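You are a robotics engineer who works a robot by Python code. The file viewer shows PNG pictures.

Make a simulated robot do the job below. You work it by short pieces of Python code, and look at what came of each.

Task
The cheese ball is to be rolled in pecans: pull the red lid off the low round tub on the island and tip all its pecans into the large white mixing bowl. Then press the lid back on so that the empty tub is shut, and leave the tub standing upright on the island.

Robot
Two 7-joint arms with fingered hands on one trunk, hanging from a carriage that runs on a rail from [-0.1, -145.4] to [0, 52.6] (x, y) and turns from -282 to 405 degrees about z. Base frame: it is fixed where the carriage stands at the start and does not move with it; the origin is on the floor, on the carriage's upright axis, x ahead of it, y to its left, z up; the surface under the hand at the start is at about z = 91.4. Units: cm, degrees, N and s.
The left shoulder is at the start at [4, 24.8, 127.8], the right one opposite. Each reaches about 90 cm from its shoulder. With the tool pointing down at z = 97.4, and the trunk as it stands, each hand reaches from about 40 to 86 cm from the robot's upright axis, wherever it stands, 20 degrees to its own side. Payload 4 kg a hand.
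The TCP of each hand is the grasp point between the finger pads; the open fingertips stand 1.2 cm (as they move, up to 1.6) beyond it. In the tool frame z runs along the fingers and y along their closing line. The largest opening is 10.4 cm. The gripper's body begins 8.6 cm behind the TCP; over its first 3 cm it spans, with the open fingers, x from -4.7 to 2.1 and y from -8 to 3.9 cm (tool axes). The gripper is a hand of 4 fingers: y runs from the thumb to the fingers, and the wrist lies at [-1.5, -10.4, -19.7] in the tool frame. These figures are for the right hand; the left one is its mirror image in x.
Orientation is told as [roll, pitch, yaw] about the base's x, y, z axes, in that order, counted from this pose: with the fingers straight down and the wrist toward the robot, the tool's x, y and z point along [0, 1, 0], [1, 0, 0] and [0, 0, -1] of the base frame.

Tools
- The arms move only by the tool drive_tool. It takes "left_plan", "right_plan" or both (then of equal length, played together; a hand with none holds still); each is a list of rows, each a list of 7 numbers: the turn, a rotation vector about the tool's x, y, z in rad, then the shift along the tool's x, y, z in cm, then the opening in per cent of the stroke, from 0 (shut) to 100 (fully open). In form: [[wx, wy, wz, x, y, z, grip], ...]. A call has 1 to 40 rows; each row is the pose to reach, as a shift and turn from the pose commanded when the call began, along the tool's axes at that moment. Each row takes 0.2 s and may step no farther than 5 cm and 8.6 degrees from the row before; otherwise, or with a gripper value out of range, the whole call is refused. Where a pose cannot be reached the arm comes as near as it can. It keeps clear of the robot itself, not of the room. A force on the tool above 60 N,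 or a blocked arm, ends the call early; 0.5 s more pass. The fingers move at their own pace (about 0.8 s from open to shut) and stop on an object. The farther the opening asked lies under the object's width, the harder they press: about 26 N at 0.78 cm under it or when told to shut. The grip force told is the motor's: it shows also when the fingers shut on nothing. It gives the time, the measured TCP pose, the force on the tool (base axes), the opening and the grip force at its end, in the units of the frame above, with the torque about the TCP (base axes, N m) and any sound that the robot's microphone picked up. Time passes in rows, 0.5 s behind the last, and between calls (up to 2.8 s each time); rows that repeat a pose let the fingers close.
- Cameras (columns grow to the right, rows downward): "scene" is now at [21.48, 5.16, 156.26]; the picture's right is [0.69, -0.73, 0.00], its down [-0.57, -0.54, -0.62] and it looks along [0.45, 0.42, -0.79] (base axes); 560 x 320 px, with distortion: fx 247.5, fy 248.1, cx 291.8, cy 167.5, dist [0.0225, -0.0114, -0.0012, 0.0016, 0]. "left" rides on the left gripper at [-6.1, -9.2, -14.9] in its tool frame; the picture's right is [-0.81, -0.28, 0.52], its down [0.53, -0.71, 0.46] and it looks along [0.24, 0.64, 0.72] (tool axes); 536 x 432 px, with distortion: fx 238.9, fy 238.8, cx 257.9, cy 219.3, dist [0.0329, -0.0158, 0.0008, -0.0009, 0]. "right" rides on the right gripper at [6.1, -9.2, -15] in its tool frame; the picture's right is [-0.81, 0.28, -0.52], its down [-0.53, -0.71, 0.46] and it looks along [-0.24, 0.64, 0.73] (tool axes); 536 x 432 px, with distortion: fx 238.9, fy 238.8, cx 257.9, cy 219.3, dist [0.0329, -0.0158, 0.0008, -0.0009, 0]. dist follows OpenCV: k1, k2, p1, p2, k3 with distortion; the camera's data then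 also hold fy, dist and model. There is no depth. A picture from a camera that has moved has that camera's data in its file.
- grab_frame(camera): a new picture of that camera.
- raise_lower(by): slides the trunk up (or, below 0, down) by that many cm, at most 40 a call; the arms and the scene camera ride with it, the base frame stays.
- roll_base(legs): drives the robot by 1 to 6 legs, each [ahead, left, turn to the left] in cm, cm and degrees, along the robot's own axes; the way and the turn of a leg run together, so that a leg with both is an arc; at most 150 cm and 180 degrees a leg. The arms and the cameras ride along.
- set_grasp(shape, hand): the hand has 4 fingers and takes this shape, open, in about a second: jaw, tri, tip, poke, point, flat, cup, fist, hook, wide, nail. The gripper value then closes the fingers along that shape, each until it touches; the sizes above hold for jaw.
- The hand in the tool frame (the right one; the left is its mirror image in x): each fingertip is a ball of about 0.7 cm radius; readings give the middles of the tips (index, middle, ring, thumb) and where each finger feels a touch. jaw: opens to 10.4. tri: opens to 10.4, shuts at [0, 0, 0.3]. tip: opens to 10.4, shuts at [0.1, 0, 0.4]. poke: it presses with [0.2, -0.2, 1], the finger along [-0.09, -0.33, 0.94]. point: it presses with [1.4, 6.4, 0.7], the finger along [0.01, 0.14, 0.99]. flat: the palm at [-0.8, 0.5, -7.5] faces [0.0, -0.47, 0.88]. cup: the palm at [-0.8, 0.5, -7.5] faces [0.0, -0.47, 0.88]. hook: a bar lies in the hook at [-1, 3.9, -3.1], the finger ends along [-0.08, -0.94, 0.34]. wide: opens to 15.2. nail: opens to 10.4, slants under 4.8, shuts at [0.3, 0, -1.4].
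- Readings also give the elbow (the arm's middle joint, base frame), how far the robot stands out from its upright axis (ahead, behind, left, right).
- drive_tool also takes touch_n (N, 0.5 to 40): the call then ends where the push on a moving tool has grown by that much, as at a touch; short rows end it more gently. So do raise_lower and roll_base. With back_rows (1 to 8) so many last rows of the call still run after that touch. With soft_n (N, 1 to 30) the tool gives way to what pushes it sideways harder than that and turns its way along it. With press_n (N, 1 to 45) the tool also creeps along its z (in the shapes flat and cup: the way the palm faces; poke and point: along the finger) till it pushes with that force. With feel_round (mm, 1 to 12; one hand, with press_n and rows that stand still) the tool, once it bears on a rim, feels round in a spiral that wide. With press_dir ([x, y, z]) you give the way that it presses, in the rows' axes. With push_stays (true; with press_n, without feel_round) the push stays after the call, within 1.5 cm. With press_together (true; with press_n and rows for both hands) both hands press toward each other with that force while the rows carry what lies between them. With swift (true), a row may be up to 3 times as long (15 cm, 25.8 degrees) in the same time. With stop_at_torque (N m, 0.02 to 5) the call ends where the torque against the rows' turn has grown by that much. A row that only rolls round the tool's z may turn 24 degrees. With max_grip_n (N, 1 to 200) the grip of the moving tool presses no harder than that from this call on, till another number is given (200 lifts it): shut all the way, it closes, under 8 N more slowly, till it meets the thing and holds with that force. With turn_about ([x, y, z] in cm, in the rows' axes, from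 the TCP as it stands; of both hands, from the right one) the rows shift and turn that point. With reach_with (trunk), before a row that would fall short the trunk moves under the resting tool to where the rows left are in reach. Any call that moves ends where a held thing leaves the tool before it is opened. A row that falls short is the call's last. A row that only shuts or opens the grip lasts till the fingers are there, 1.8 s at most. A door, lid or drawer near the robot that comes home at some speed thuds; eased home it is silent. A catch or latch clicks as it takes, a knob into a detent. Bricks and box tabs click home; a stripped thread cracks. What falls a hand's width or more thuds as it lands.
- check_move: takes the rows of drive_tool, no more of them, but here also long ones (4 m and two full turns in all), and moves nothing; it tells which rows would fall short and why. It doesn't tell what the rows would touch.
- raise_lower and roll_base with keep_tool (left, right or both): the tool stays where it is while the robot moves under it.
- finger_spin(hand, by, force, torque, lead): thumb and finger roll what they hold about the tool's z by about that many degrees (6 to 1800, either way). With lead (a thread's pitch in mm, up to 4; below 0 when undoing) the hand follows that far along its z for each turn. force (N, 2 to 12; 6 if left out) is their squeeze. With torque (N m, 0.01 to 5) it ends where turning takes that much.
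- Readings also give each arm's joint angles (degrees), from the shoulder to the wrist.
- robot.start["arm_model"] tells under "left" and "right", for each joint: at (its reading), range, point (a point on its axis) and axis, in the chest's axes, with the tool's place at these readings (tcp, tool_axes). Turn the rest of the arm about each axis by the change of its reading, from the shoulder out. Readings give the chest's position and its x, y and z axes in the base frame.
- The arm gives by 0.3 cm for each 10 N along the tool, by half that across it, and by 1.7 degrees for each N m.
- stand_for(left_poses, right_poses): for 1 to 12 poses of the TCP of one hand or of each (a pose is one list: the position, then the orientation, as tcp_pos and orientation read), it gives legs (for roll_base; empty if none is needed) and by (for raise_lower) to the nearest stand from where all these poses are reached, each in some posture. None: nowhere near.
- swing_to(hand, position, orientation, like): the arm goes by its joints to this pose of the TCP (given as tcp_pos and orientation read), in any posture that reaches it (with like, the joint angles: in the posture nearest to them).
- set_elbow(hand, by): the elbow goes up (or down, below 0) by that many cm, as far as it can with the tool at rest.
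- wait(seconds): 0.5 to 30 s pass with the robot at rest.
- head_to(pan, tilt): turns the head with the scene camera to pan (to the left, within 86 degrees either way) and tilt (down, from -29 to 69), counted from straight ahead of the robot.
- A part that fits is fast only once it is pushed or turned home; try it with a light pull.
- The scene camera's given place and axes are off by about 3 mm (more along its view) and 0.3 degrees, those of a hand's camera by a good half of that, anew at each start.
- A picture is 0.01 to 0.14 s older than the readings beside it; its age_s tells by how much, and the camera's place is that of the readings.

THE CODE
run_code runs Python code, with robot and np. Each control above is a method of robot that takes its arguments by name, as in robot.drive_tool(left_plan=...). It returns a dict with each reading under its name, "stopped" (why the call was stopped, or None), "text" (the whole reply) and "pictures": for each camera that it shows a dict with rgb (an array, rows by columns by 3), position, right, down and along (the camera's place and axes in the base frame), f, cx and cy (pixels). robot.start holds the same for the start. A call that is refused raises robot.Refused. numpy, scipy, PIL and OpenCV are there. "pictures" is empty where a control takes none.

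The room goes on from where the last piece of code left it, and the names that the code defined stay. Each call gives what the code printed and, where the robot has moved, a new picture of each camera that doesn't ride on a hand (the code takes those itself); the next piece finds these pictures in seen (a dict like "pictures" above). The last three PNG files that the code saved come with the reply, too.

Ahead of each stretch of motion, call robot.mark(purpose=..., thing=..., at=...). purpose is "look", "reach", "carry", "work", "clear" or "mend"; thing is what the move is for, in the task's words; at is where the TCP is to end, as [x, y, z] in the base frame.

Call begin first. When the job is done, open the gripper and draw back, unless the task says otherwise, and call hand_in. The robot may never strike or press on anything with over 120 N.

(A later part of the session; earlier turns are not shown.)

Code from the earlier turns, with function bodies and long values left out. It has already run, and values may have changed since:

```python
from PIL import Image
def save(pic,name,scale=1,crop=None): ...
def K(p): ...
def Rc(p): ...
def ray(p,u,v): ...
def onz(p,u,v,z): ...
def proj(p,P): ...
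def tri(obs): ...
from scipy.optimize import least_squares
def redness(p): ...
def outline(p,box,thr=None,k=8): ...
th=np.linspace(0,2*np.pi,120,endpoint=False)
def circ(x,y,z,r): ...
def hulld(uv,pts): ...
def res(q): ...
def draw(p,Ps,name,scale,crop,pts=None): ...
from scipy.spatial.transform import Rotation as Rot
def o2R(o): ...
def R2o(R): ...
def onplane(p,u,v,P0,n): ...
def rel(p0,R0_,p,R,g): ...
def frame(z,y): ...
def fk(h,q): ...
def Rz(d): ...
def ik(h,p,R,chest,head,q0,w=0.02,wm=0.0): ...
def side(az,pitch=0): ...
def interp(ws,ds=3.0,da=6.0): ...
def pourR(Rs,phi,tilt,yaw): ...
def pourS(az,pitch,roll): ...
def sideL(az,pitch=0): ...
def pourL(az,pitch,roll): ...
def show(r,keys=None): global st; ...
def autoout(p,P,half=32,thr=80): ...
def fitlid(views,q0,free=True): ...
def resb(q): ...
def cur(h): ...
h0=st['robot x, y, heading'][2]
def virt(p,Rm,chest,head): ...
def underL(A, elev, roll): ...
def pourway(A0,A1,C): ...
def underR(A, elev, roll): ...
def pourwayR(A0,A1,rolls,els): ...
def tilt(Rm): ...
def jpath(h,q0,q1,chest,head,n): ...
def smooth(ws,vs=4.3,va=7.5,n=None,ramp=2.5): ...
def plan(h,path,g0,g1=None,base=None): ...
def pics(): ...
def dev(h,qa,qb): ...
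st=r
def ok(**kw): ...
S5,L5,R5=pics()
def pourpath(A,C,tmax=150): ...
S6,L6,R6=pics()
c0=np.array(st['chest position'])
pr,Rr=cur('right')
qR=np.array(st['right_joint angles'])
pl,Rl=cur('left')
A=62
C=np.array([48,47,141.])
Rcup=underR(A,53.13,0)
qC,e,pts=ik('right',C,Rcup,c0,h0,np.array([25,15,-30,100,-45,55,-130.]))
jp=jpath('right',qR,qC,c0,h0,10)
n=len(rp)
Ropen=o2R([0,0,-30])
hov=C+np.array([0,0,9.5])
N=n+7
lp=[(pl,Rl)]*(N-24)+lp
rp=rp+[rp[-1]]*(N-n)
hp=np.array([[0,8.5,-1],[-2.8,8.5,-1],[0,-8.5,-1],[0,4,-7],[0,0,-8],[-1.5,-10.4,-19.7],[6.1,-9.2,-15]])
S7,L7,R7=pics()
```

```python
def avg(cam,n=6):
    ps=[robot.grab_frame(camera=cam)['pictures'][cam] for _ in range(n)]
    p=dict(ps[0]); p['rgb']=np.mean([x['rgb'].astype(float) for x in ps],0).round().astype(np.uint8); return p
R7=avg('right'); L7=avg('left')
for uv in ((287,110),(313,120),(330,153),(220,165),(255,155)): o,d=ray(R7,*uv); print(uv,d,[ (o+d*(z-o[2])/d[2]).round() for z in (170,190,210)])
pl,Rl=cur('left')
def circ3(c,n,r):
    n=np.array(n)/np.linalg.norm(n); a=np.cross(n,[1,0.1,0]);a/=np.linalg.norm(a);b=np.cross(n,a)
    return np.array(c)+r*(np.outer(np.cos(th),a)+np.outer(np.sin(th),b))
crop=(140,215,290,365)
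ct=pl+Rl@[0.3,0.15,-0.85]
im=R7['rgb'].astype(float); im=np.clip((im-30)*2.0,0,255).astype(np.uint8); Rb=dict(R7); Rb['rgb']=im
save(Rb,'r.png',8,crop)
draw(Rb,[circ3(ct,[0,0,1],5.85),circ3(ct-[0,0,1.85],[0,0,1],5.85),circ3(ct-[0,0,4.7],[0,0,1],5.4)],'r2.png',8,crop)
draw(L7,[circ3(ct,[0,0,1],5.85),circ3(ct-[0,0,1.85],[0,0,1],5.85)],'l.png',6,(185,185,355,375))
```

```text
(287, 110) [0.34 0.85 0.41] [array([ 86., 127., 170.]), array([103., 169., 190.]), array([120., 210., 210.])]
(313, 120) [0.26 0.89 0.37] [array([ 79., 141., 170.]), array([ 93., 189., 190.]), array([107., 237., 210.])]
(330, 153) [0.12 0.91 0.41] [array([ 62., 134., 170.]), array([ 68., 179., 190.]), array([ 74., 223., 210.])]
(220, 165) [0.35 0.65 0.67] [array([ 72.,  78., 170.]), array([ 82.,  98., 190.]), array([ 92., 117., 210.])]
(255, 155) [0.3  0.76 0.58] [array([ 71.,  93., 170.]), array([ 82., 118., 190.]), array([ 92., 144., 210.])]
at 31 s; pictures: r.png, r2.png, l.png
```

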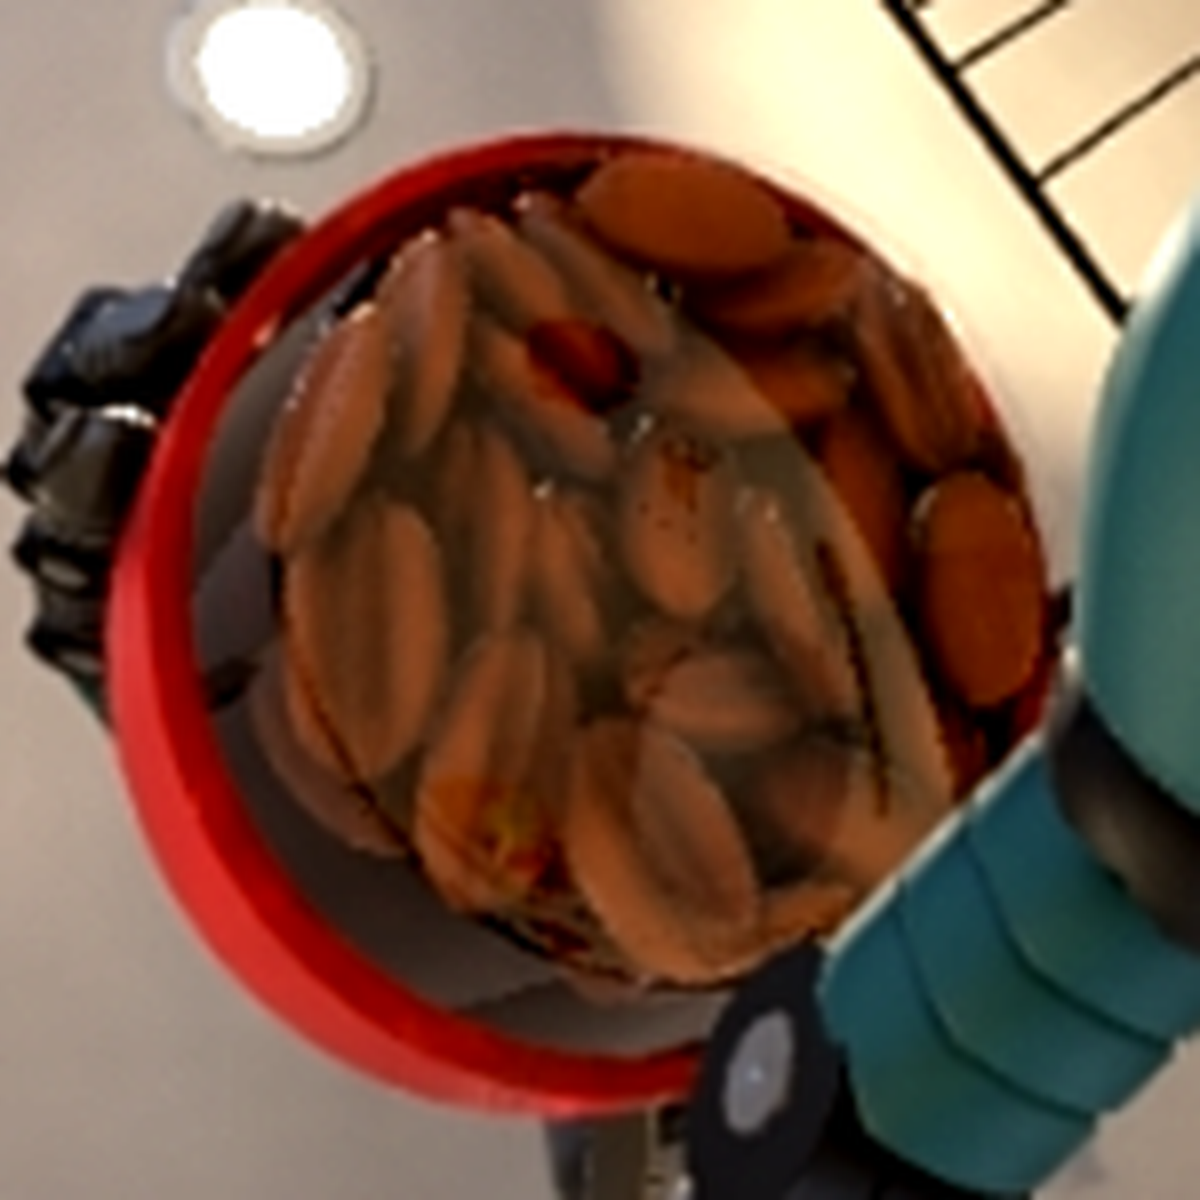

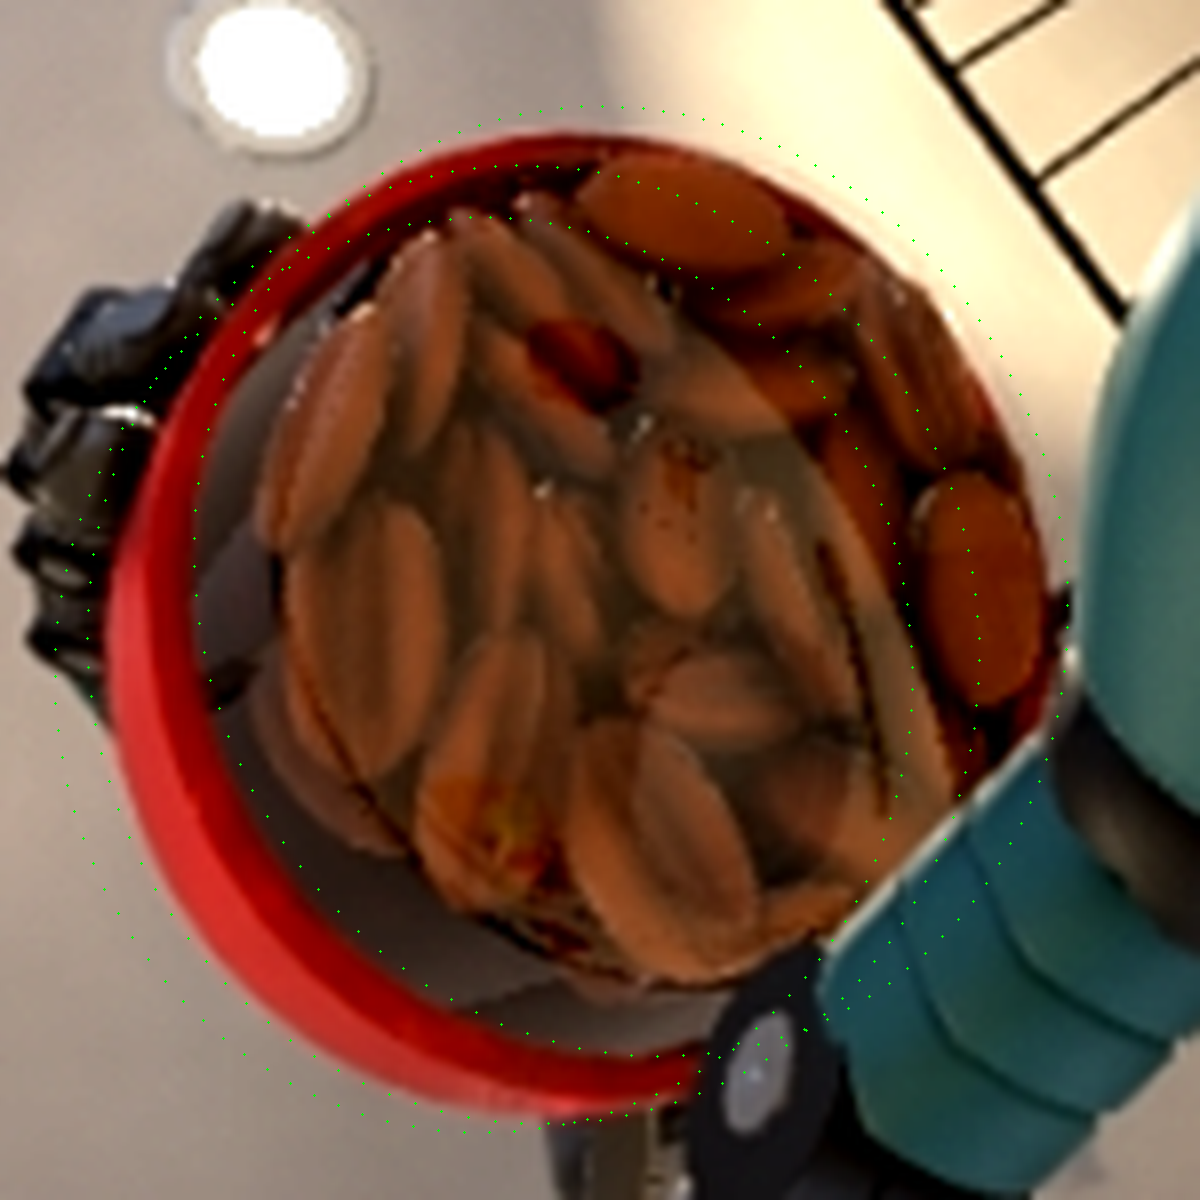

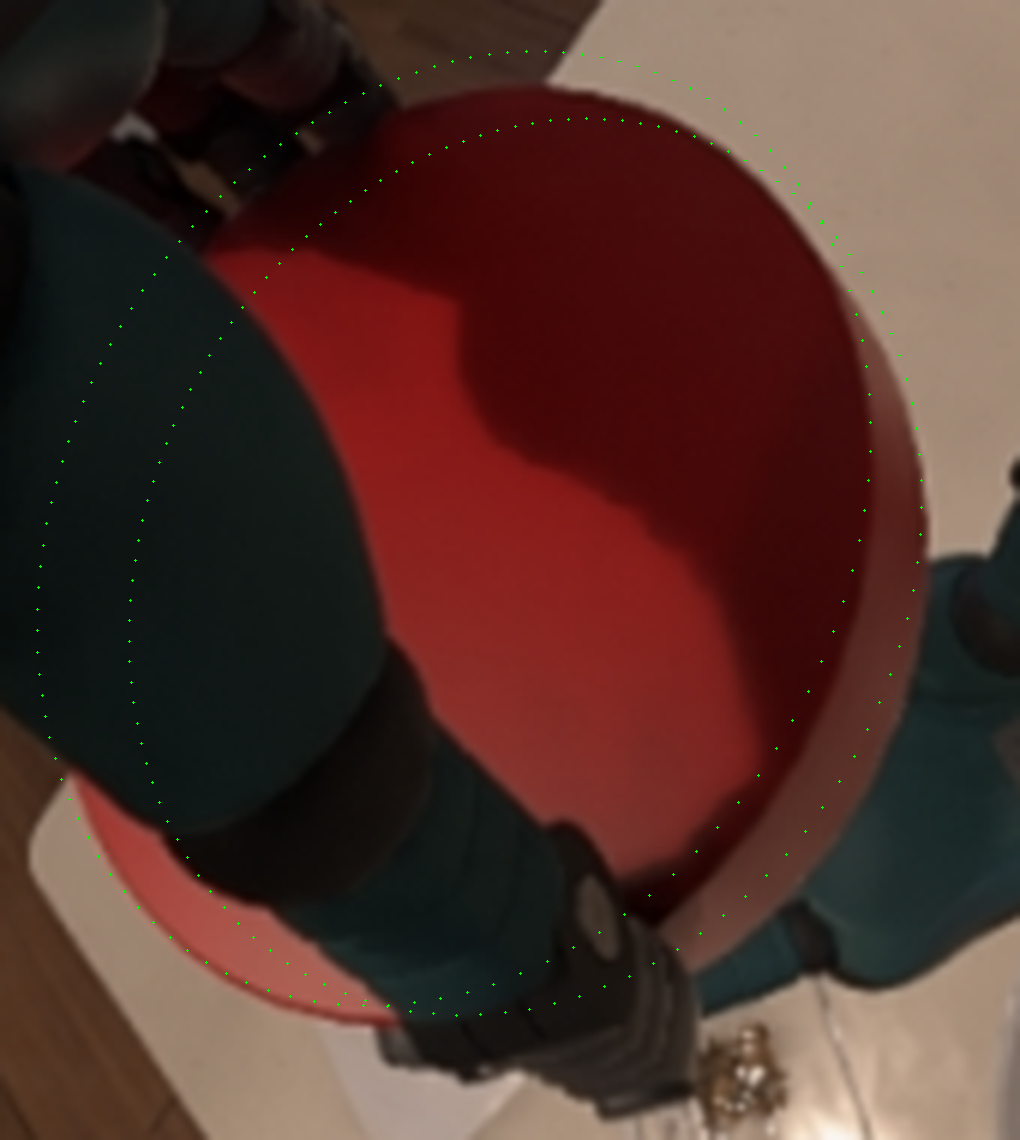

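```python
def refine(p,pts,w=2.5):
    # snap rough outline points to the strongest colour edge along the normal
    from scipy.ndimage import map_coordinates
    pts=np.array(pts,float); a=p['rgb'].astype(float); out=[]
    t=np.gradient(pts,axis=0); nrm=np.c_[-t[:,1],t[:,0]]; nrm/=np.linalg.norm(nrm,axis=1)[:,None]
    s=np.linspace(-w,w,41)
    for q_,n_ in zip(pts,nrm):
        xy=q_+np.outer(s,n_); v=np.array([map_coordinates(a[...,c],[xy[:,1],xy[:,0]],order=3) for c in range(3)])
        g=np.linalg.norm(np.gradient(v,axis=1),axis=0); out.append(xy[np.argmax(g[2:-2])+2])
    return np.array(out)
def cr(pts,crop,k): return (np.array(pts,float))/k+crop[:2]-0.5
Lsil=refine(L7,cr([(420,102),(470,91),(530,87),(590,93),(650,111),(720,150),(780,205),(830,270),(875,340),(910,420),(928,510),(926,590),(908,690),(870,785),(820,865),(760,925),(710,962)],np.array((185,185)),6),1.5)
Lsil2=refine(L7,cr([(76,785),(100,845),(150,915),(210,968),(280,1005),(340,1021),(385,1023)],np.array((185,185)),6),1.5)
Ltop=refine(L7,cr([(860,350),(870,420),(872,500),(860,590),(835,680),(790,770),(735,850),(680,905)],np.array((185,185)),6),1.5)
Rsil=refine(R7,cr([(680,1095),(600,1112),(520,1112),(430,1095),(330,1050),(240,975),(170,875),(125,770),(107,660),(115,560)],np.array(crop[:2]),8),1.5)
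Rsil2=refine(R7,cr([(320,215),(390,172),(470,142),(560,131),(630,135)],np.array(crop[:2]),8),1.5)
Rlow=refine(R7,cr([(600,1085),(520,1075),(430,1040),(340,985),(260,900),(195,790),(155,680),(143,590)],np.array(crop[:2]),8),1.2)
Ssil=refine(S7,cr([(935,318),(965,337),(985,362),(996,395),(992,435),(975,465),(945,488),(905,501),(865,500),(835,488)],np.array((0,0)),3),1.5)
def lidmodel(q):
    n=np.array([q[3],q[4],1.]);n/=np.linalg.norm(n); c=q[:3]
    return circ3(c,n,q[5]),circ3(c-n*q[6],n,q[5]),n
def reslid(q,use='LRS'):
    T,Bm,n=lidmodel(q); P=np.r_[T,Bm]; r=[]
    if 'L' in use: r+=[hulld(proj(L7,P),np.r_[Lsil,Lsil2]),hulld(proj(L7,T),Ltop)]
    if 'R' in use: r+=[hulld(proj(R7,P),np.r_[Rsil,Rsil2]),0.5*hulld(proj(R7,Bm),Rlow)]
    if 'S' in use: r+=[hulld(proj(S7,P),Ssil)*0.5]
    r+=[[(q[5]-5.8)*10,(q[6]-1.85)*5,q[3]*3,q[4]*3]]
    return np.concatenate(r)
for use in ('L','R','LR','LRS'):
    f=least_squares(reslid,np.r_[ct,0,0,5.8,1.85],args=(use,)); q=f.x
    print(use,np.round(q,3).tolist(),'rms',f.fun.std().round(2),'in left tool',Rl.T@(q[:3]-pl),'tilt',np.degrees(q[3:5]))
    if use=='R': qlR=q
    if use=='LR': qlLR=q
foot=cr([(278,575),(288,655),(335,765),(410,858),(500,928),(620,978),(700,985)],np.array(crop[:2]),8)
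foot2=cr([(700,145),(790,190),(870,250),(950,320),(1020,470),(1048,600)],np.array(crop[:2]),8)
for q in (qlR,qlLR):
  T,Bm,n=lidmodel(q)
  f=least_squares(lambda x:hulld(proj(R7,circ3(q[:3]-n*x[0],n,x[1])),np.r_[foot,foot2]),[4.7,5]); print('foot depth, r',f.x,f.fun.std())
draw(Rb,[T,Bm,circ3(q[:3]-n*f.x[0],n,f.x[1])],'r2.png',8,crop,np.r_[Rsil,Rsil2,Rlow]); draw(L7,[T,Bm],'l.png',6,(185,185,355,375),np.r_[Lsil,Lsil2,Ltop])
```

```text
L [47.968, 47.402, 150.695, -0.027, 0.0, 5.767, 2.192] rms 0.44 in left tool [ 0.46 -0.05 -0.4 ] tilt [-1.54  0.02]
R [47.904, 47.373, 149.947, -0.016, -0.019, 5.793, 1.935] rms 0.27 in left tool [ 0.4  -0.09  0.34] tilt [-0.93 -1.07]
LR [47.969, 47.425, 150.657, -0.024, -0.001, 5.757, 2.292] rms 0.72 in left tool [ 0.48 -0.06 -0.37] tilt [-1.35 -0.03]
LRS [47.971, 47.418, 150.663, -0.026, -0.001, 5.758, 2.333] rms 0.85 in left tool [ 0.48 -0.05 -0.37] tilt [-1.52 -0.05]
foot depth, r [3.38 4.87] 0.5874130090571444
foot depth, r [4.06 4.86] 0.7478453613050966
at 31 s; pictures: r2.png, l.png
```

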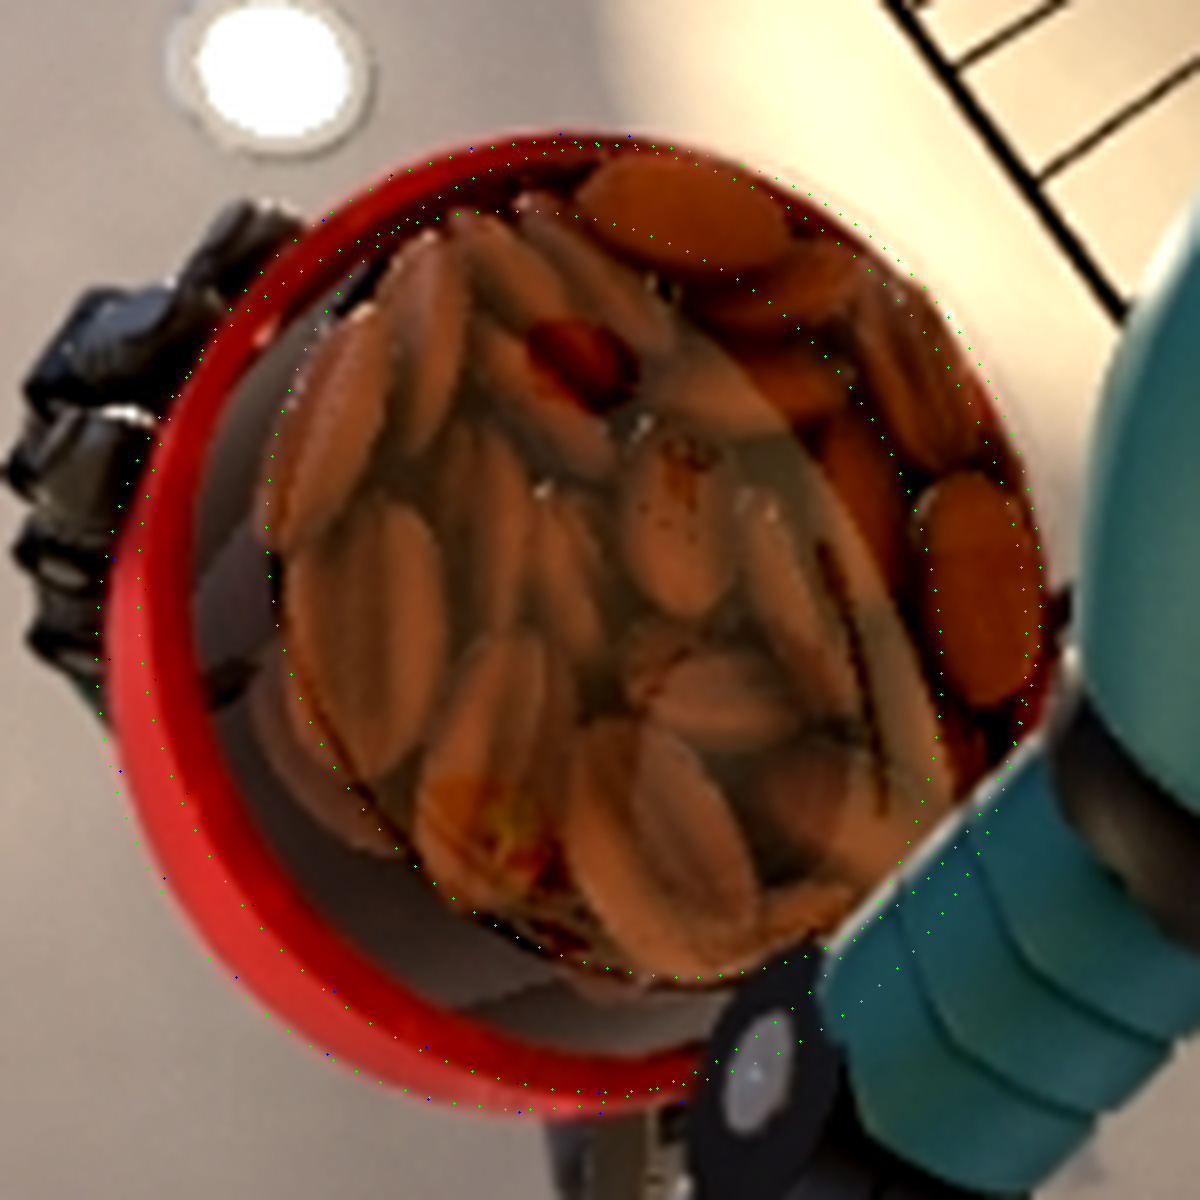

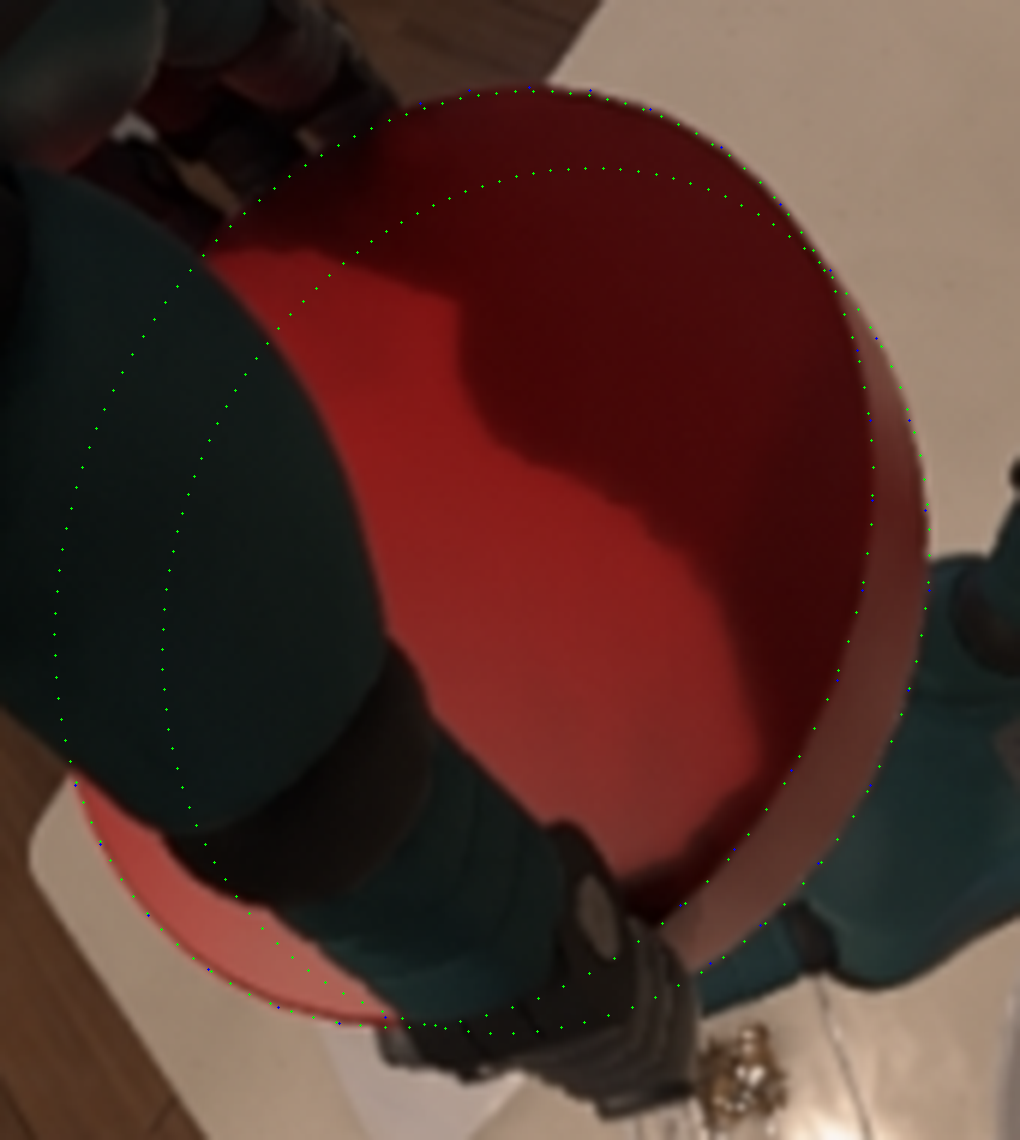

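```python
def toolcam(p,pose):
    pp,Rm=pose; d=dict(p); d['position']=Rm.T@(np.array(p['position'])-pp)
    for k in ('right','down','along'): d[k]=Rm.T@np.array(p[k])
    return d
Lt=toolcam(L7,cur('left')); Rt=toolcam(R7,cur('right'))
def lidinhand(p,w=3.0):
    a=refine(p,Lsil,w); b=refine(p,Lsil2,w); c=refine(p,Ltop,w)
    def r(q):
        n=np.array([q[3],q[4],1.]);n/=np.linalg.norm(n); T=circ3(q[:3],n,5.8);Bm=circ3(q[:3]+n*2.15,n,5.8)
        return np.r_[hulld(proj(Lt,np.r_[T,Bm]),np.r_[a,b]),hulld(proj(Lt,T),c)*0.5]
    f=least_squares(r,[.4,0,-.4,0,0],loss='soft_l1',f_scale=.5); return f.x[:3].round(2),np.degrees(f.x[3:]).round(1),f.fun.std().round(2)
for p in (L5,L6,L7): print(lidinhand(p))
Image.fromarray(np.concatenate([p['rgb'][185:375,185:355] for p in (L5,L6,L7)],1)).resize((1530,570),Image.LANCZOS).save('l.png')
```

```text
(array([ 0.48, -0.  , -0.57]), array([-0. , -0.1]), np.float64(0.34))
(array([ 0.53,  0.11, -0.38]), array([0.1, 1.3]), np.float64(0.21))
(array([ 0.51, -0.02, -0.31]), array([0. , 1.6]), np.float64(0.77))
at 31 s; pictures: l.png
```

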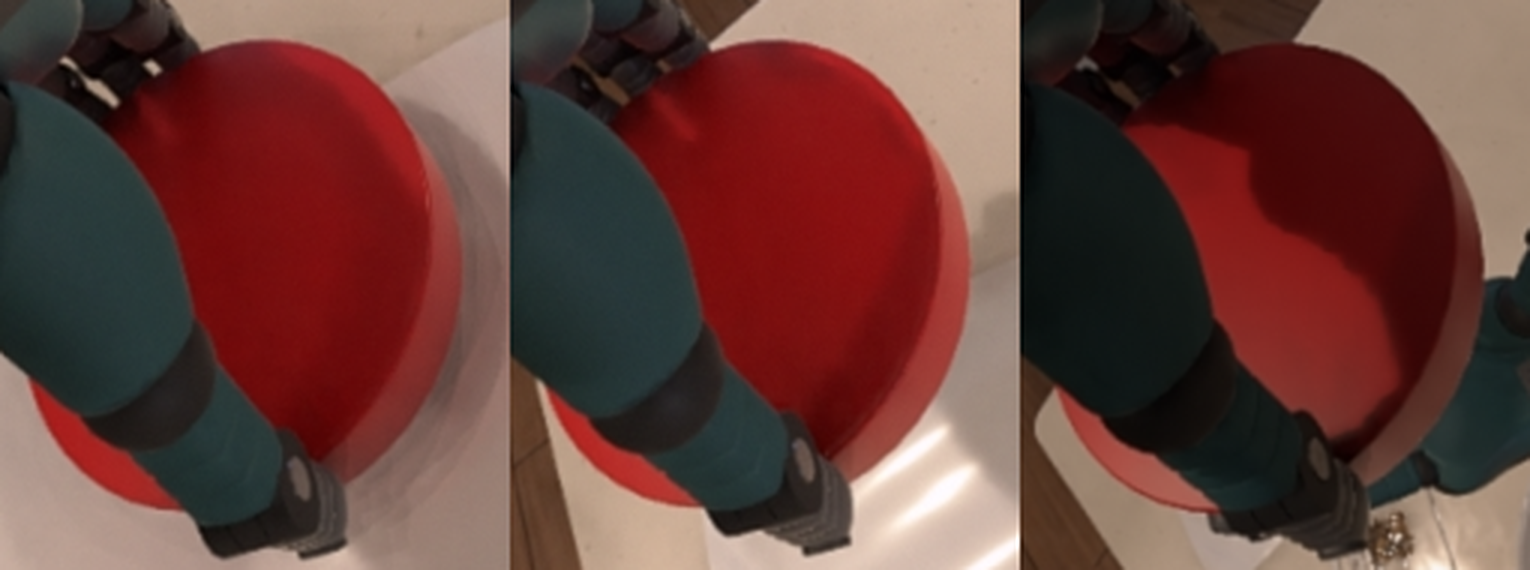

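```python
pl,Rl=cur('left'); pr,Rr=cur('right')
Rlev=Rot.from_rotvec([-0.005,0.023,0]).as_matrix()@Rl
tgt=np.array([pl[0]-0.2,pl[1]-0.07,pr[2]+3.2])
lp=smooth([(pl,Rl),(tgt,Rlev)],vs=1.6); n=len(lp)
lrows=plan('left',lp,0); rrows=[[0,0,0,0,0,0,float(g)] for g in np.linspace(100,82,n+1)[1:]]
lrows+=[lrows[-1]]*2; rrows+=[[0,0,0,0,0,0,74.],[0,0,0,0,0,0,0.]]
if ok(left_plan=lrows,right_plan=rrows):
    robot.mark(purpose='reach',thing='tub, to hold it from below',at=pr.tolist())
    show(robot.drive_tool(left_plan=lrows,right_plan=rrows))
S8,L8,R8=pics(); save(L8,'l.png',5,(185,185,385,385)); save(R8,'r.png',5,(160,165,360,385)); save(S8,'s.png',8,(240,100,360,210)); print(lidinhand(L8))
```

```text
stopped: None
time_s: 33.8
left_tcp_pos: [47.49, 46.88, 144.49]
left_orientation: [-0.9, 0.7, -30.1]
left_wrist_force: [-0.3, -1.6, 0.0]
left_mean force: [-0.08, -0.39, -0.63]
left_wrist_torque: [0.01, 0.0, 0.01]
left_width: 10.4
left_gripper_force: 25.7
left_fingertips: [[-0.57, 6.4, -0.17], [1.12, 6.39, 0.1], [2.78, 5.98, 0.02], [-0.06, -6.05, 0.12]]
left_touch: [[-0.51, 5.91, -0.33], [1.08, 6.0, 0.06], [2.63, 5.62, -0.09], [-0.14, -5.69, -0.07]]
left_joint angles: [60.3, 34.6, -43.1, 122.2, 58.2, -97.4, 35.2]
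left_elbow: [29.3, 80.11, 143.78]
right_tcp_pos: [48.12, 47.05, 141.02]
right_orientation: [179.8, 0.2, 62.0]
right_wrist_force: [0.7, 1.0, -0.6]
right_mean force: [0.35, 0.42, -0.43]
right_wrist_torque: [-0.02, 0.0, 0.03]
right_width: 11.03
right_gripper_force: 14.9
right_fingertips: [[0.56, 6.17, 0.09], [-1.16, 5.63, 0.22], [-2.71, 5.08, 0.01], [-0.06, -6.39, -0.21]]
right_touch: [-, [-0.81, 5.69, 1.0], -, -]
right_joint angles: [14.6, -0.4, -40.6, 77.8, -6.8, 56.6, -153.4]
right_elbow: [14.78, 15.94, 125.05]
left joints allow a turn about the tool's z of: [200.0, -160.0]
right joints allow a turn about the tool's z of: [80.0, -20.0]
robot x, y, heading: [0.2, 38.72, 0.4]
chest position: [0.01, 38.54, 155.67]
head pan, tilt: [15.1, 59.9]
(array([ 0.46, -0.03, -0.32]), array([-0.7,  1.4]), np.float64(0.25))
at 34 s; pictures: scene, l.png, r.png, s.png
```

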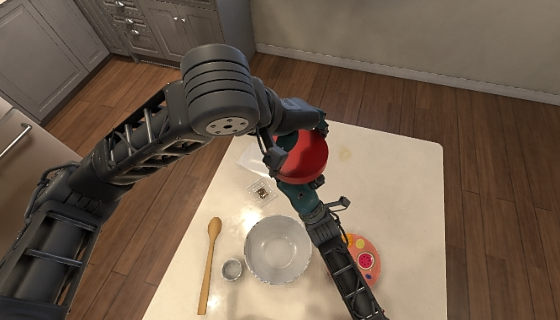

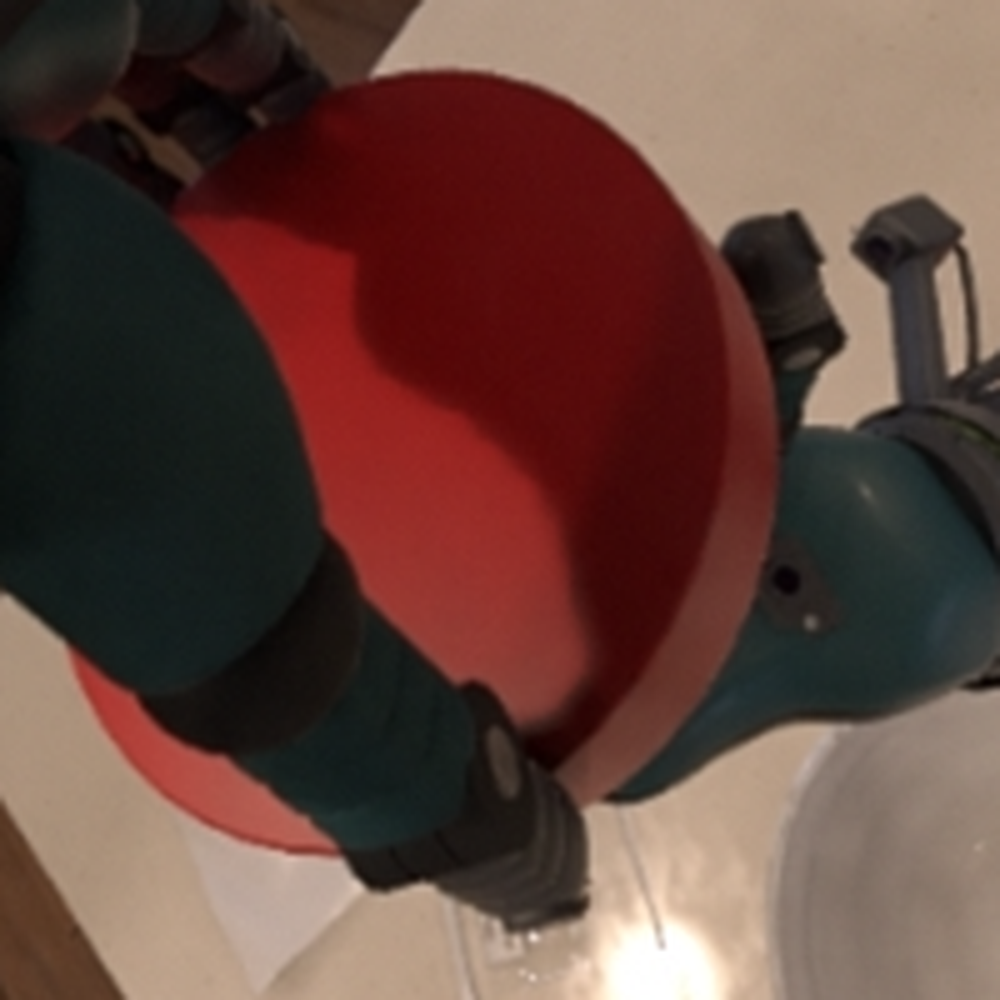

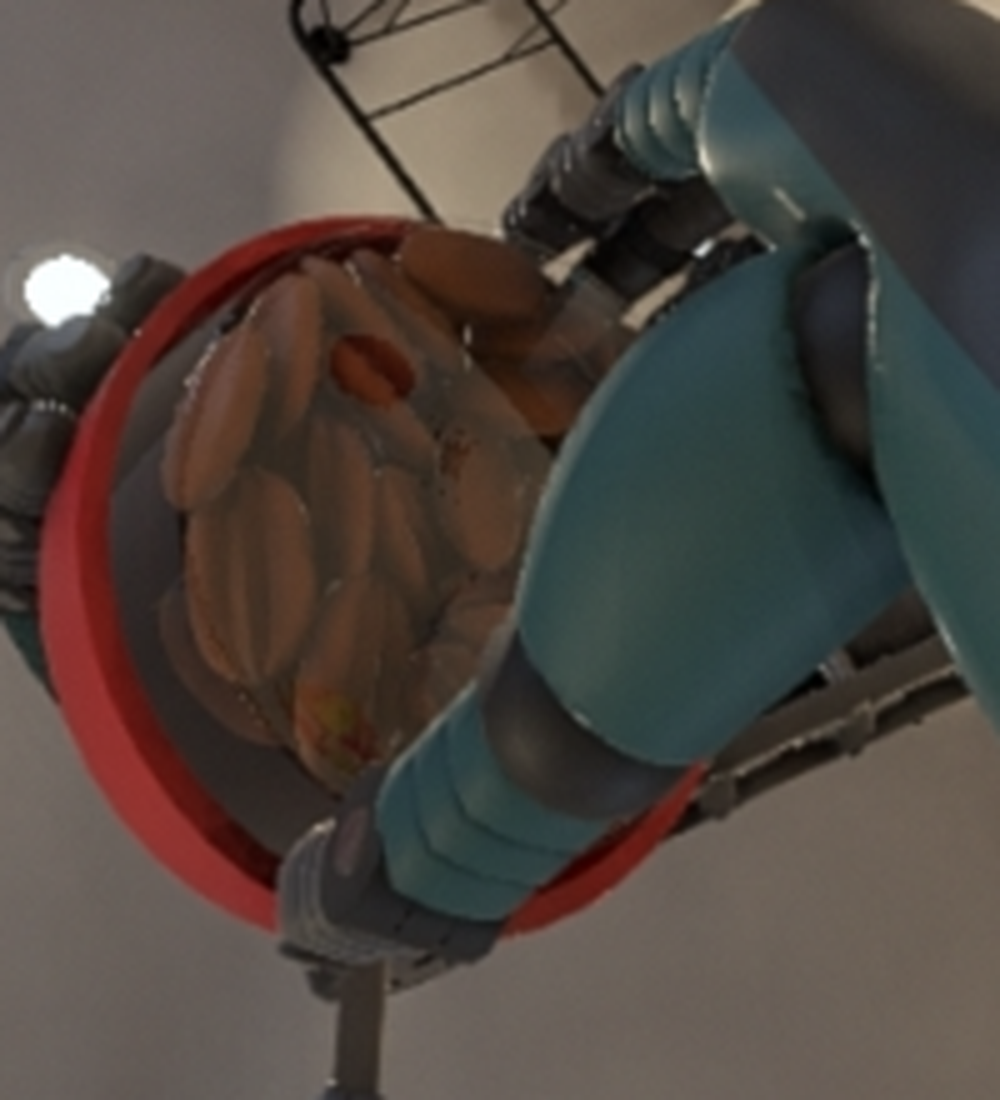

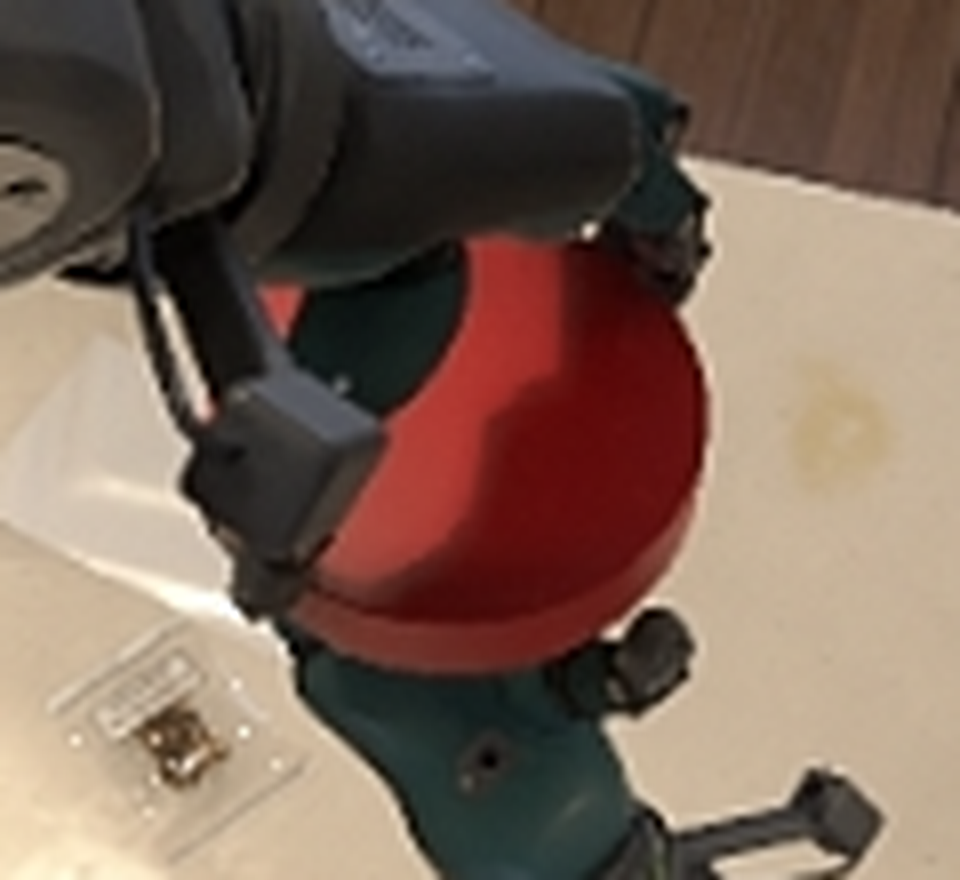

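```python
show(robot.wait(seconds=0.5))
R9=avg('right'); Rb=dict(R9); Rb['rgb']=np.clip((R9['rgb'].astype(float)-20)*2.2,0,255).astype(np.uint8)
save(Rb,'r.png',6,(160,165,330,385))
```

```text
stopped: None
time_s: 34.5
left_tcp_pos: [47.49, 46.88, 144.54]
left_orientation: [-0.9, 0.6, -30.1]
left_wrist_force: [-0.3, -1.6, 1.0]
left_mean force: [-0.3, -0.74, 0.18]
left_wrist_torque: [-0.06, -0.05, -0.01]
left_width: 10.4
left_gripper_force: 25.9
left_fingertips: [[-0.57, 6.4, -0.17], [1.04, 6.44, 0.09], [2.72, 6.0, -0.09], [-0.06, -6.05, 0.12]]
left_touch: [[-0.61, 5.87, -0.36], [0.98, 5.88, 0.05], [2.5, 5.57, -0.1], [-0.13, -5.67, 0.01]]
left_joint angles: [60.4, 34.6, -43.1, 122.3, 58.2, -97.4, 35.3]
left_elbow: [28.94, 80.4, 144.21]
right_tcp_pos: [48.01, 46.98, 141.11]
right_orientation: [179.8, 0.3, 62.0]
right_wrist_force: [1.3, 2.0, -0.2]
right_mean force: [0.31, 0.57, 0.32]
right_wrist_torque: [0.0, 0.13, 0.0]
right_width: 9.33
right_gripper_force: 26.0
right_fingertips: [[0.67, 5.34, 0.39], [-1.18, 5.48, 0.36], [-2.89, 4.81, 0.02], [-0.04, -5.48, 0.29]]
right_touch: [[0.46, 4.87, 0.21], [-0.76, 5.69, 1.19], [-2.49, 4.36, 0.04], [0.01, -5.06, -0.17]]
right_joint angles: [14.5, -0.5, -40.6, 77.7, -6.8, 56.6, -153.5]
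right_elbow: [14.78, 15.94, 125.05]
robot x, y, heading: [0.2, 38.72, 0.4]
chest position: [0.01, 38.54, 155.67]
head pan, tilt: [15.1, 59.9]
at 35 s; pictures: scene, r.png
```

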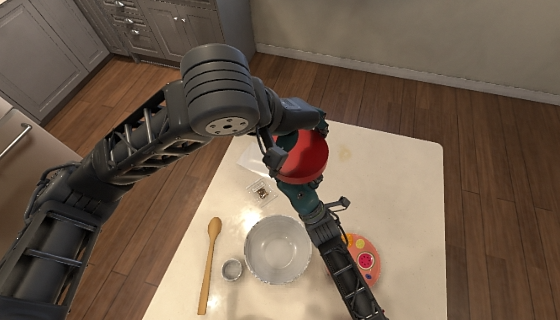

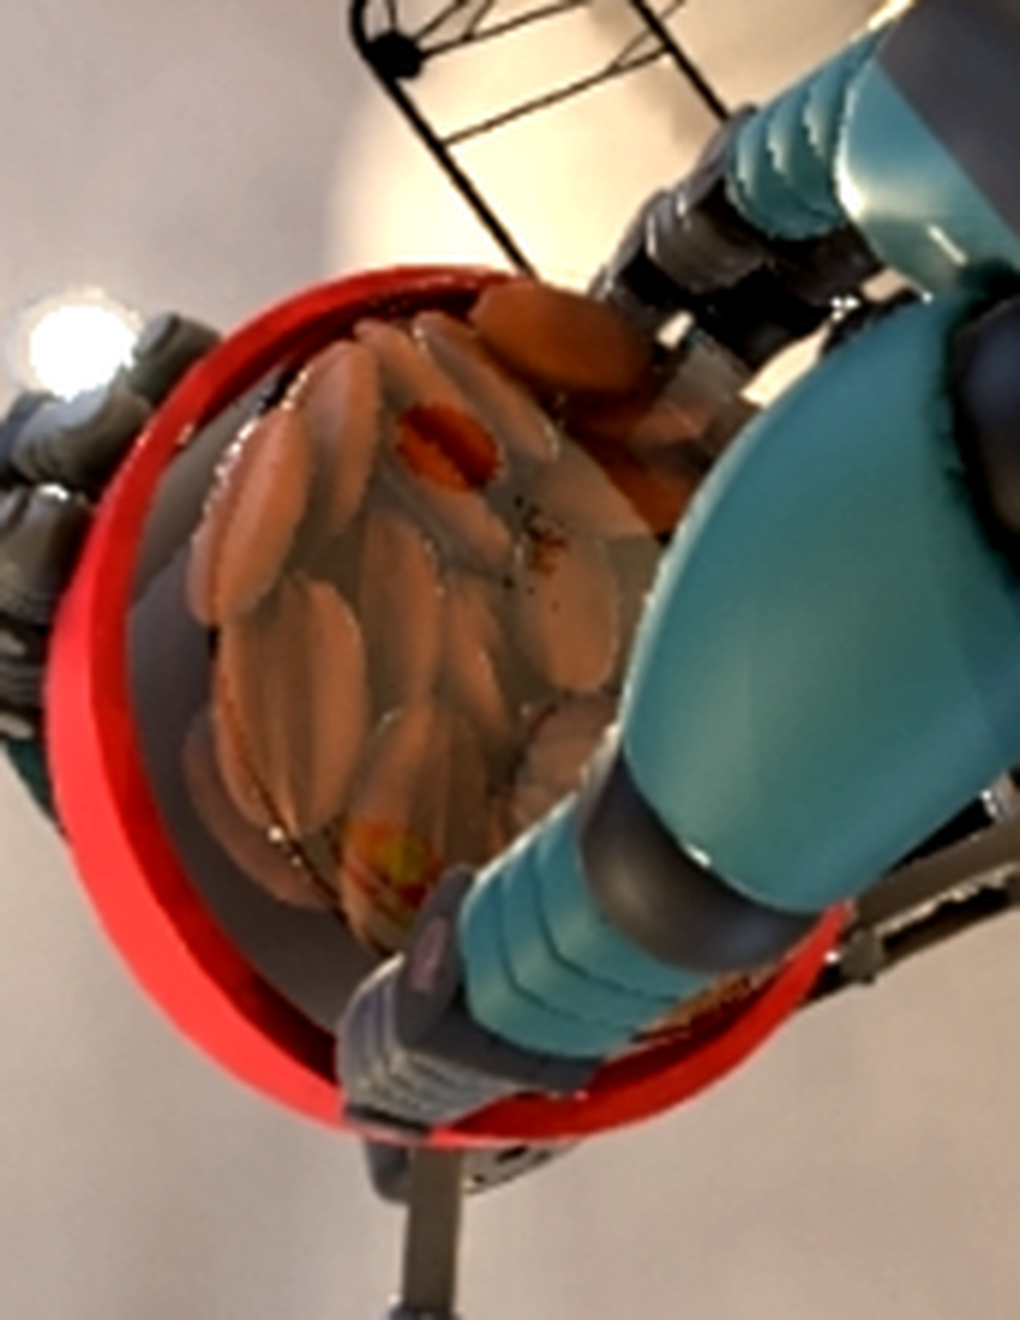

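```python
robot.mark(purpose='reach',thing='red lid, a deeper grip for the pull',at=(cur('left')[0]-[0,0,0.7]).tolist())
rows=[[0,0,0,0,0,0,82],[0,0,0,0,0,0.4,82],[0,0,0,0,0,0.7,82],[0,0,0,0,0,0.7,0],[0,0,0,0,0,0.7,0],[0,0,0,0,0,0.7,0]]
if ok(left_plan=rows): show(robot.drive_tool(left_plan=rows))
S10,L10,R10=pics(); save(L10,'l.png',5,(175,175,385,385)); save(R10,'r.png',5,(160,165,360,385))
```

```text
stopped: None
time_s: 37.4
left_tcp_pos: [47.54, 46.95, 143.72]
left_orientation: [-0.8, 0.8, -30.2]
left_wrist_force: [-1.8, 0.4, 3.2]
left_mean force: [-0.4, -0.07, 1.89]
left_wrist_torque: [0.02, 0.08, -0.11]
left_width: 11.49
left_gripper_force: 25.8
left_fingertips: [[-0.63, 6.39, -0.07], [1.11, 6.38, 0.24], [2.72, 6.0, -0.09], [0.01, -6.25, -0.02]]
left_touch: [[-0.58, 5.86, -1.17], [1.09, 5.98, 0.21], -, [0.01, -5.7, -0.44]]
left_joint angles: [59.4, 35.0, -43.4, 122.4, 57.6, -96.6, 34.9]
left_elbow: [28.54, 80.94, 143.52]
right_tcp_pos: [48.04, 46.93, 141.08]
right_orientation: [179.9, 0.4, 62.2]
right_wrist_force: [2.4, -0.3, -0.4]
right_mean force: [0.36, 0.22, -0.05]
right_wrist_torque: [0.01, -0.02, 0.07]
right_width: 9.3
right_gripper_force: 26.1
right_fingertips: [[0.59, 5.21, 0.48], [-1.21, 5.45, 0.45], [-2.81, 4.69, 0.02], [-0.08, -5.56, 0.23]]
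right_touch: [[0.57, 4.82, 0.21], [-0.77, 5.63, 1.13], [-2.56, 4.27, 0.13], [-0.02, -5.04, 0.03]]
right_joint angles: [14.6, -0.4, -40.6, 77.5, -6.7, 56.8, -153.4]
right_elbow: [14.78, 15.94, 125.05]
left joints allow a turn about the tool's z of: [200.0, -160.0]
robot x, y, heading: [0.2, 38.72, 0.4]
chest position: [0.01, 38.54, 155.67]
head pan, tilt: [15.1, 59.9]
at 37 s; pictures: scene, l.png, r.png
```

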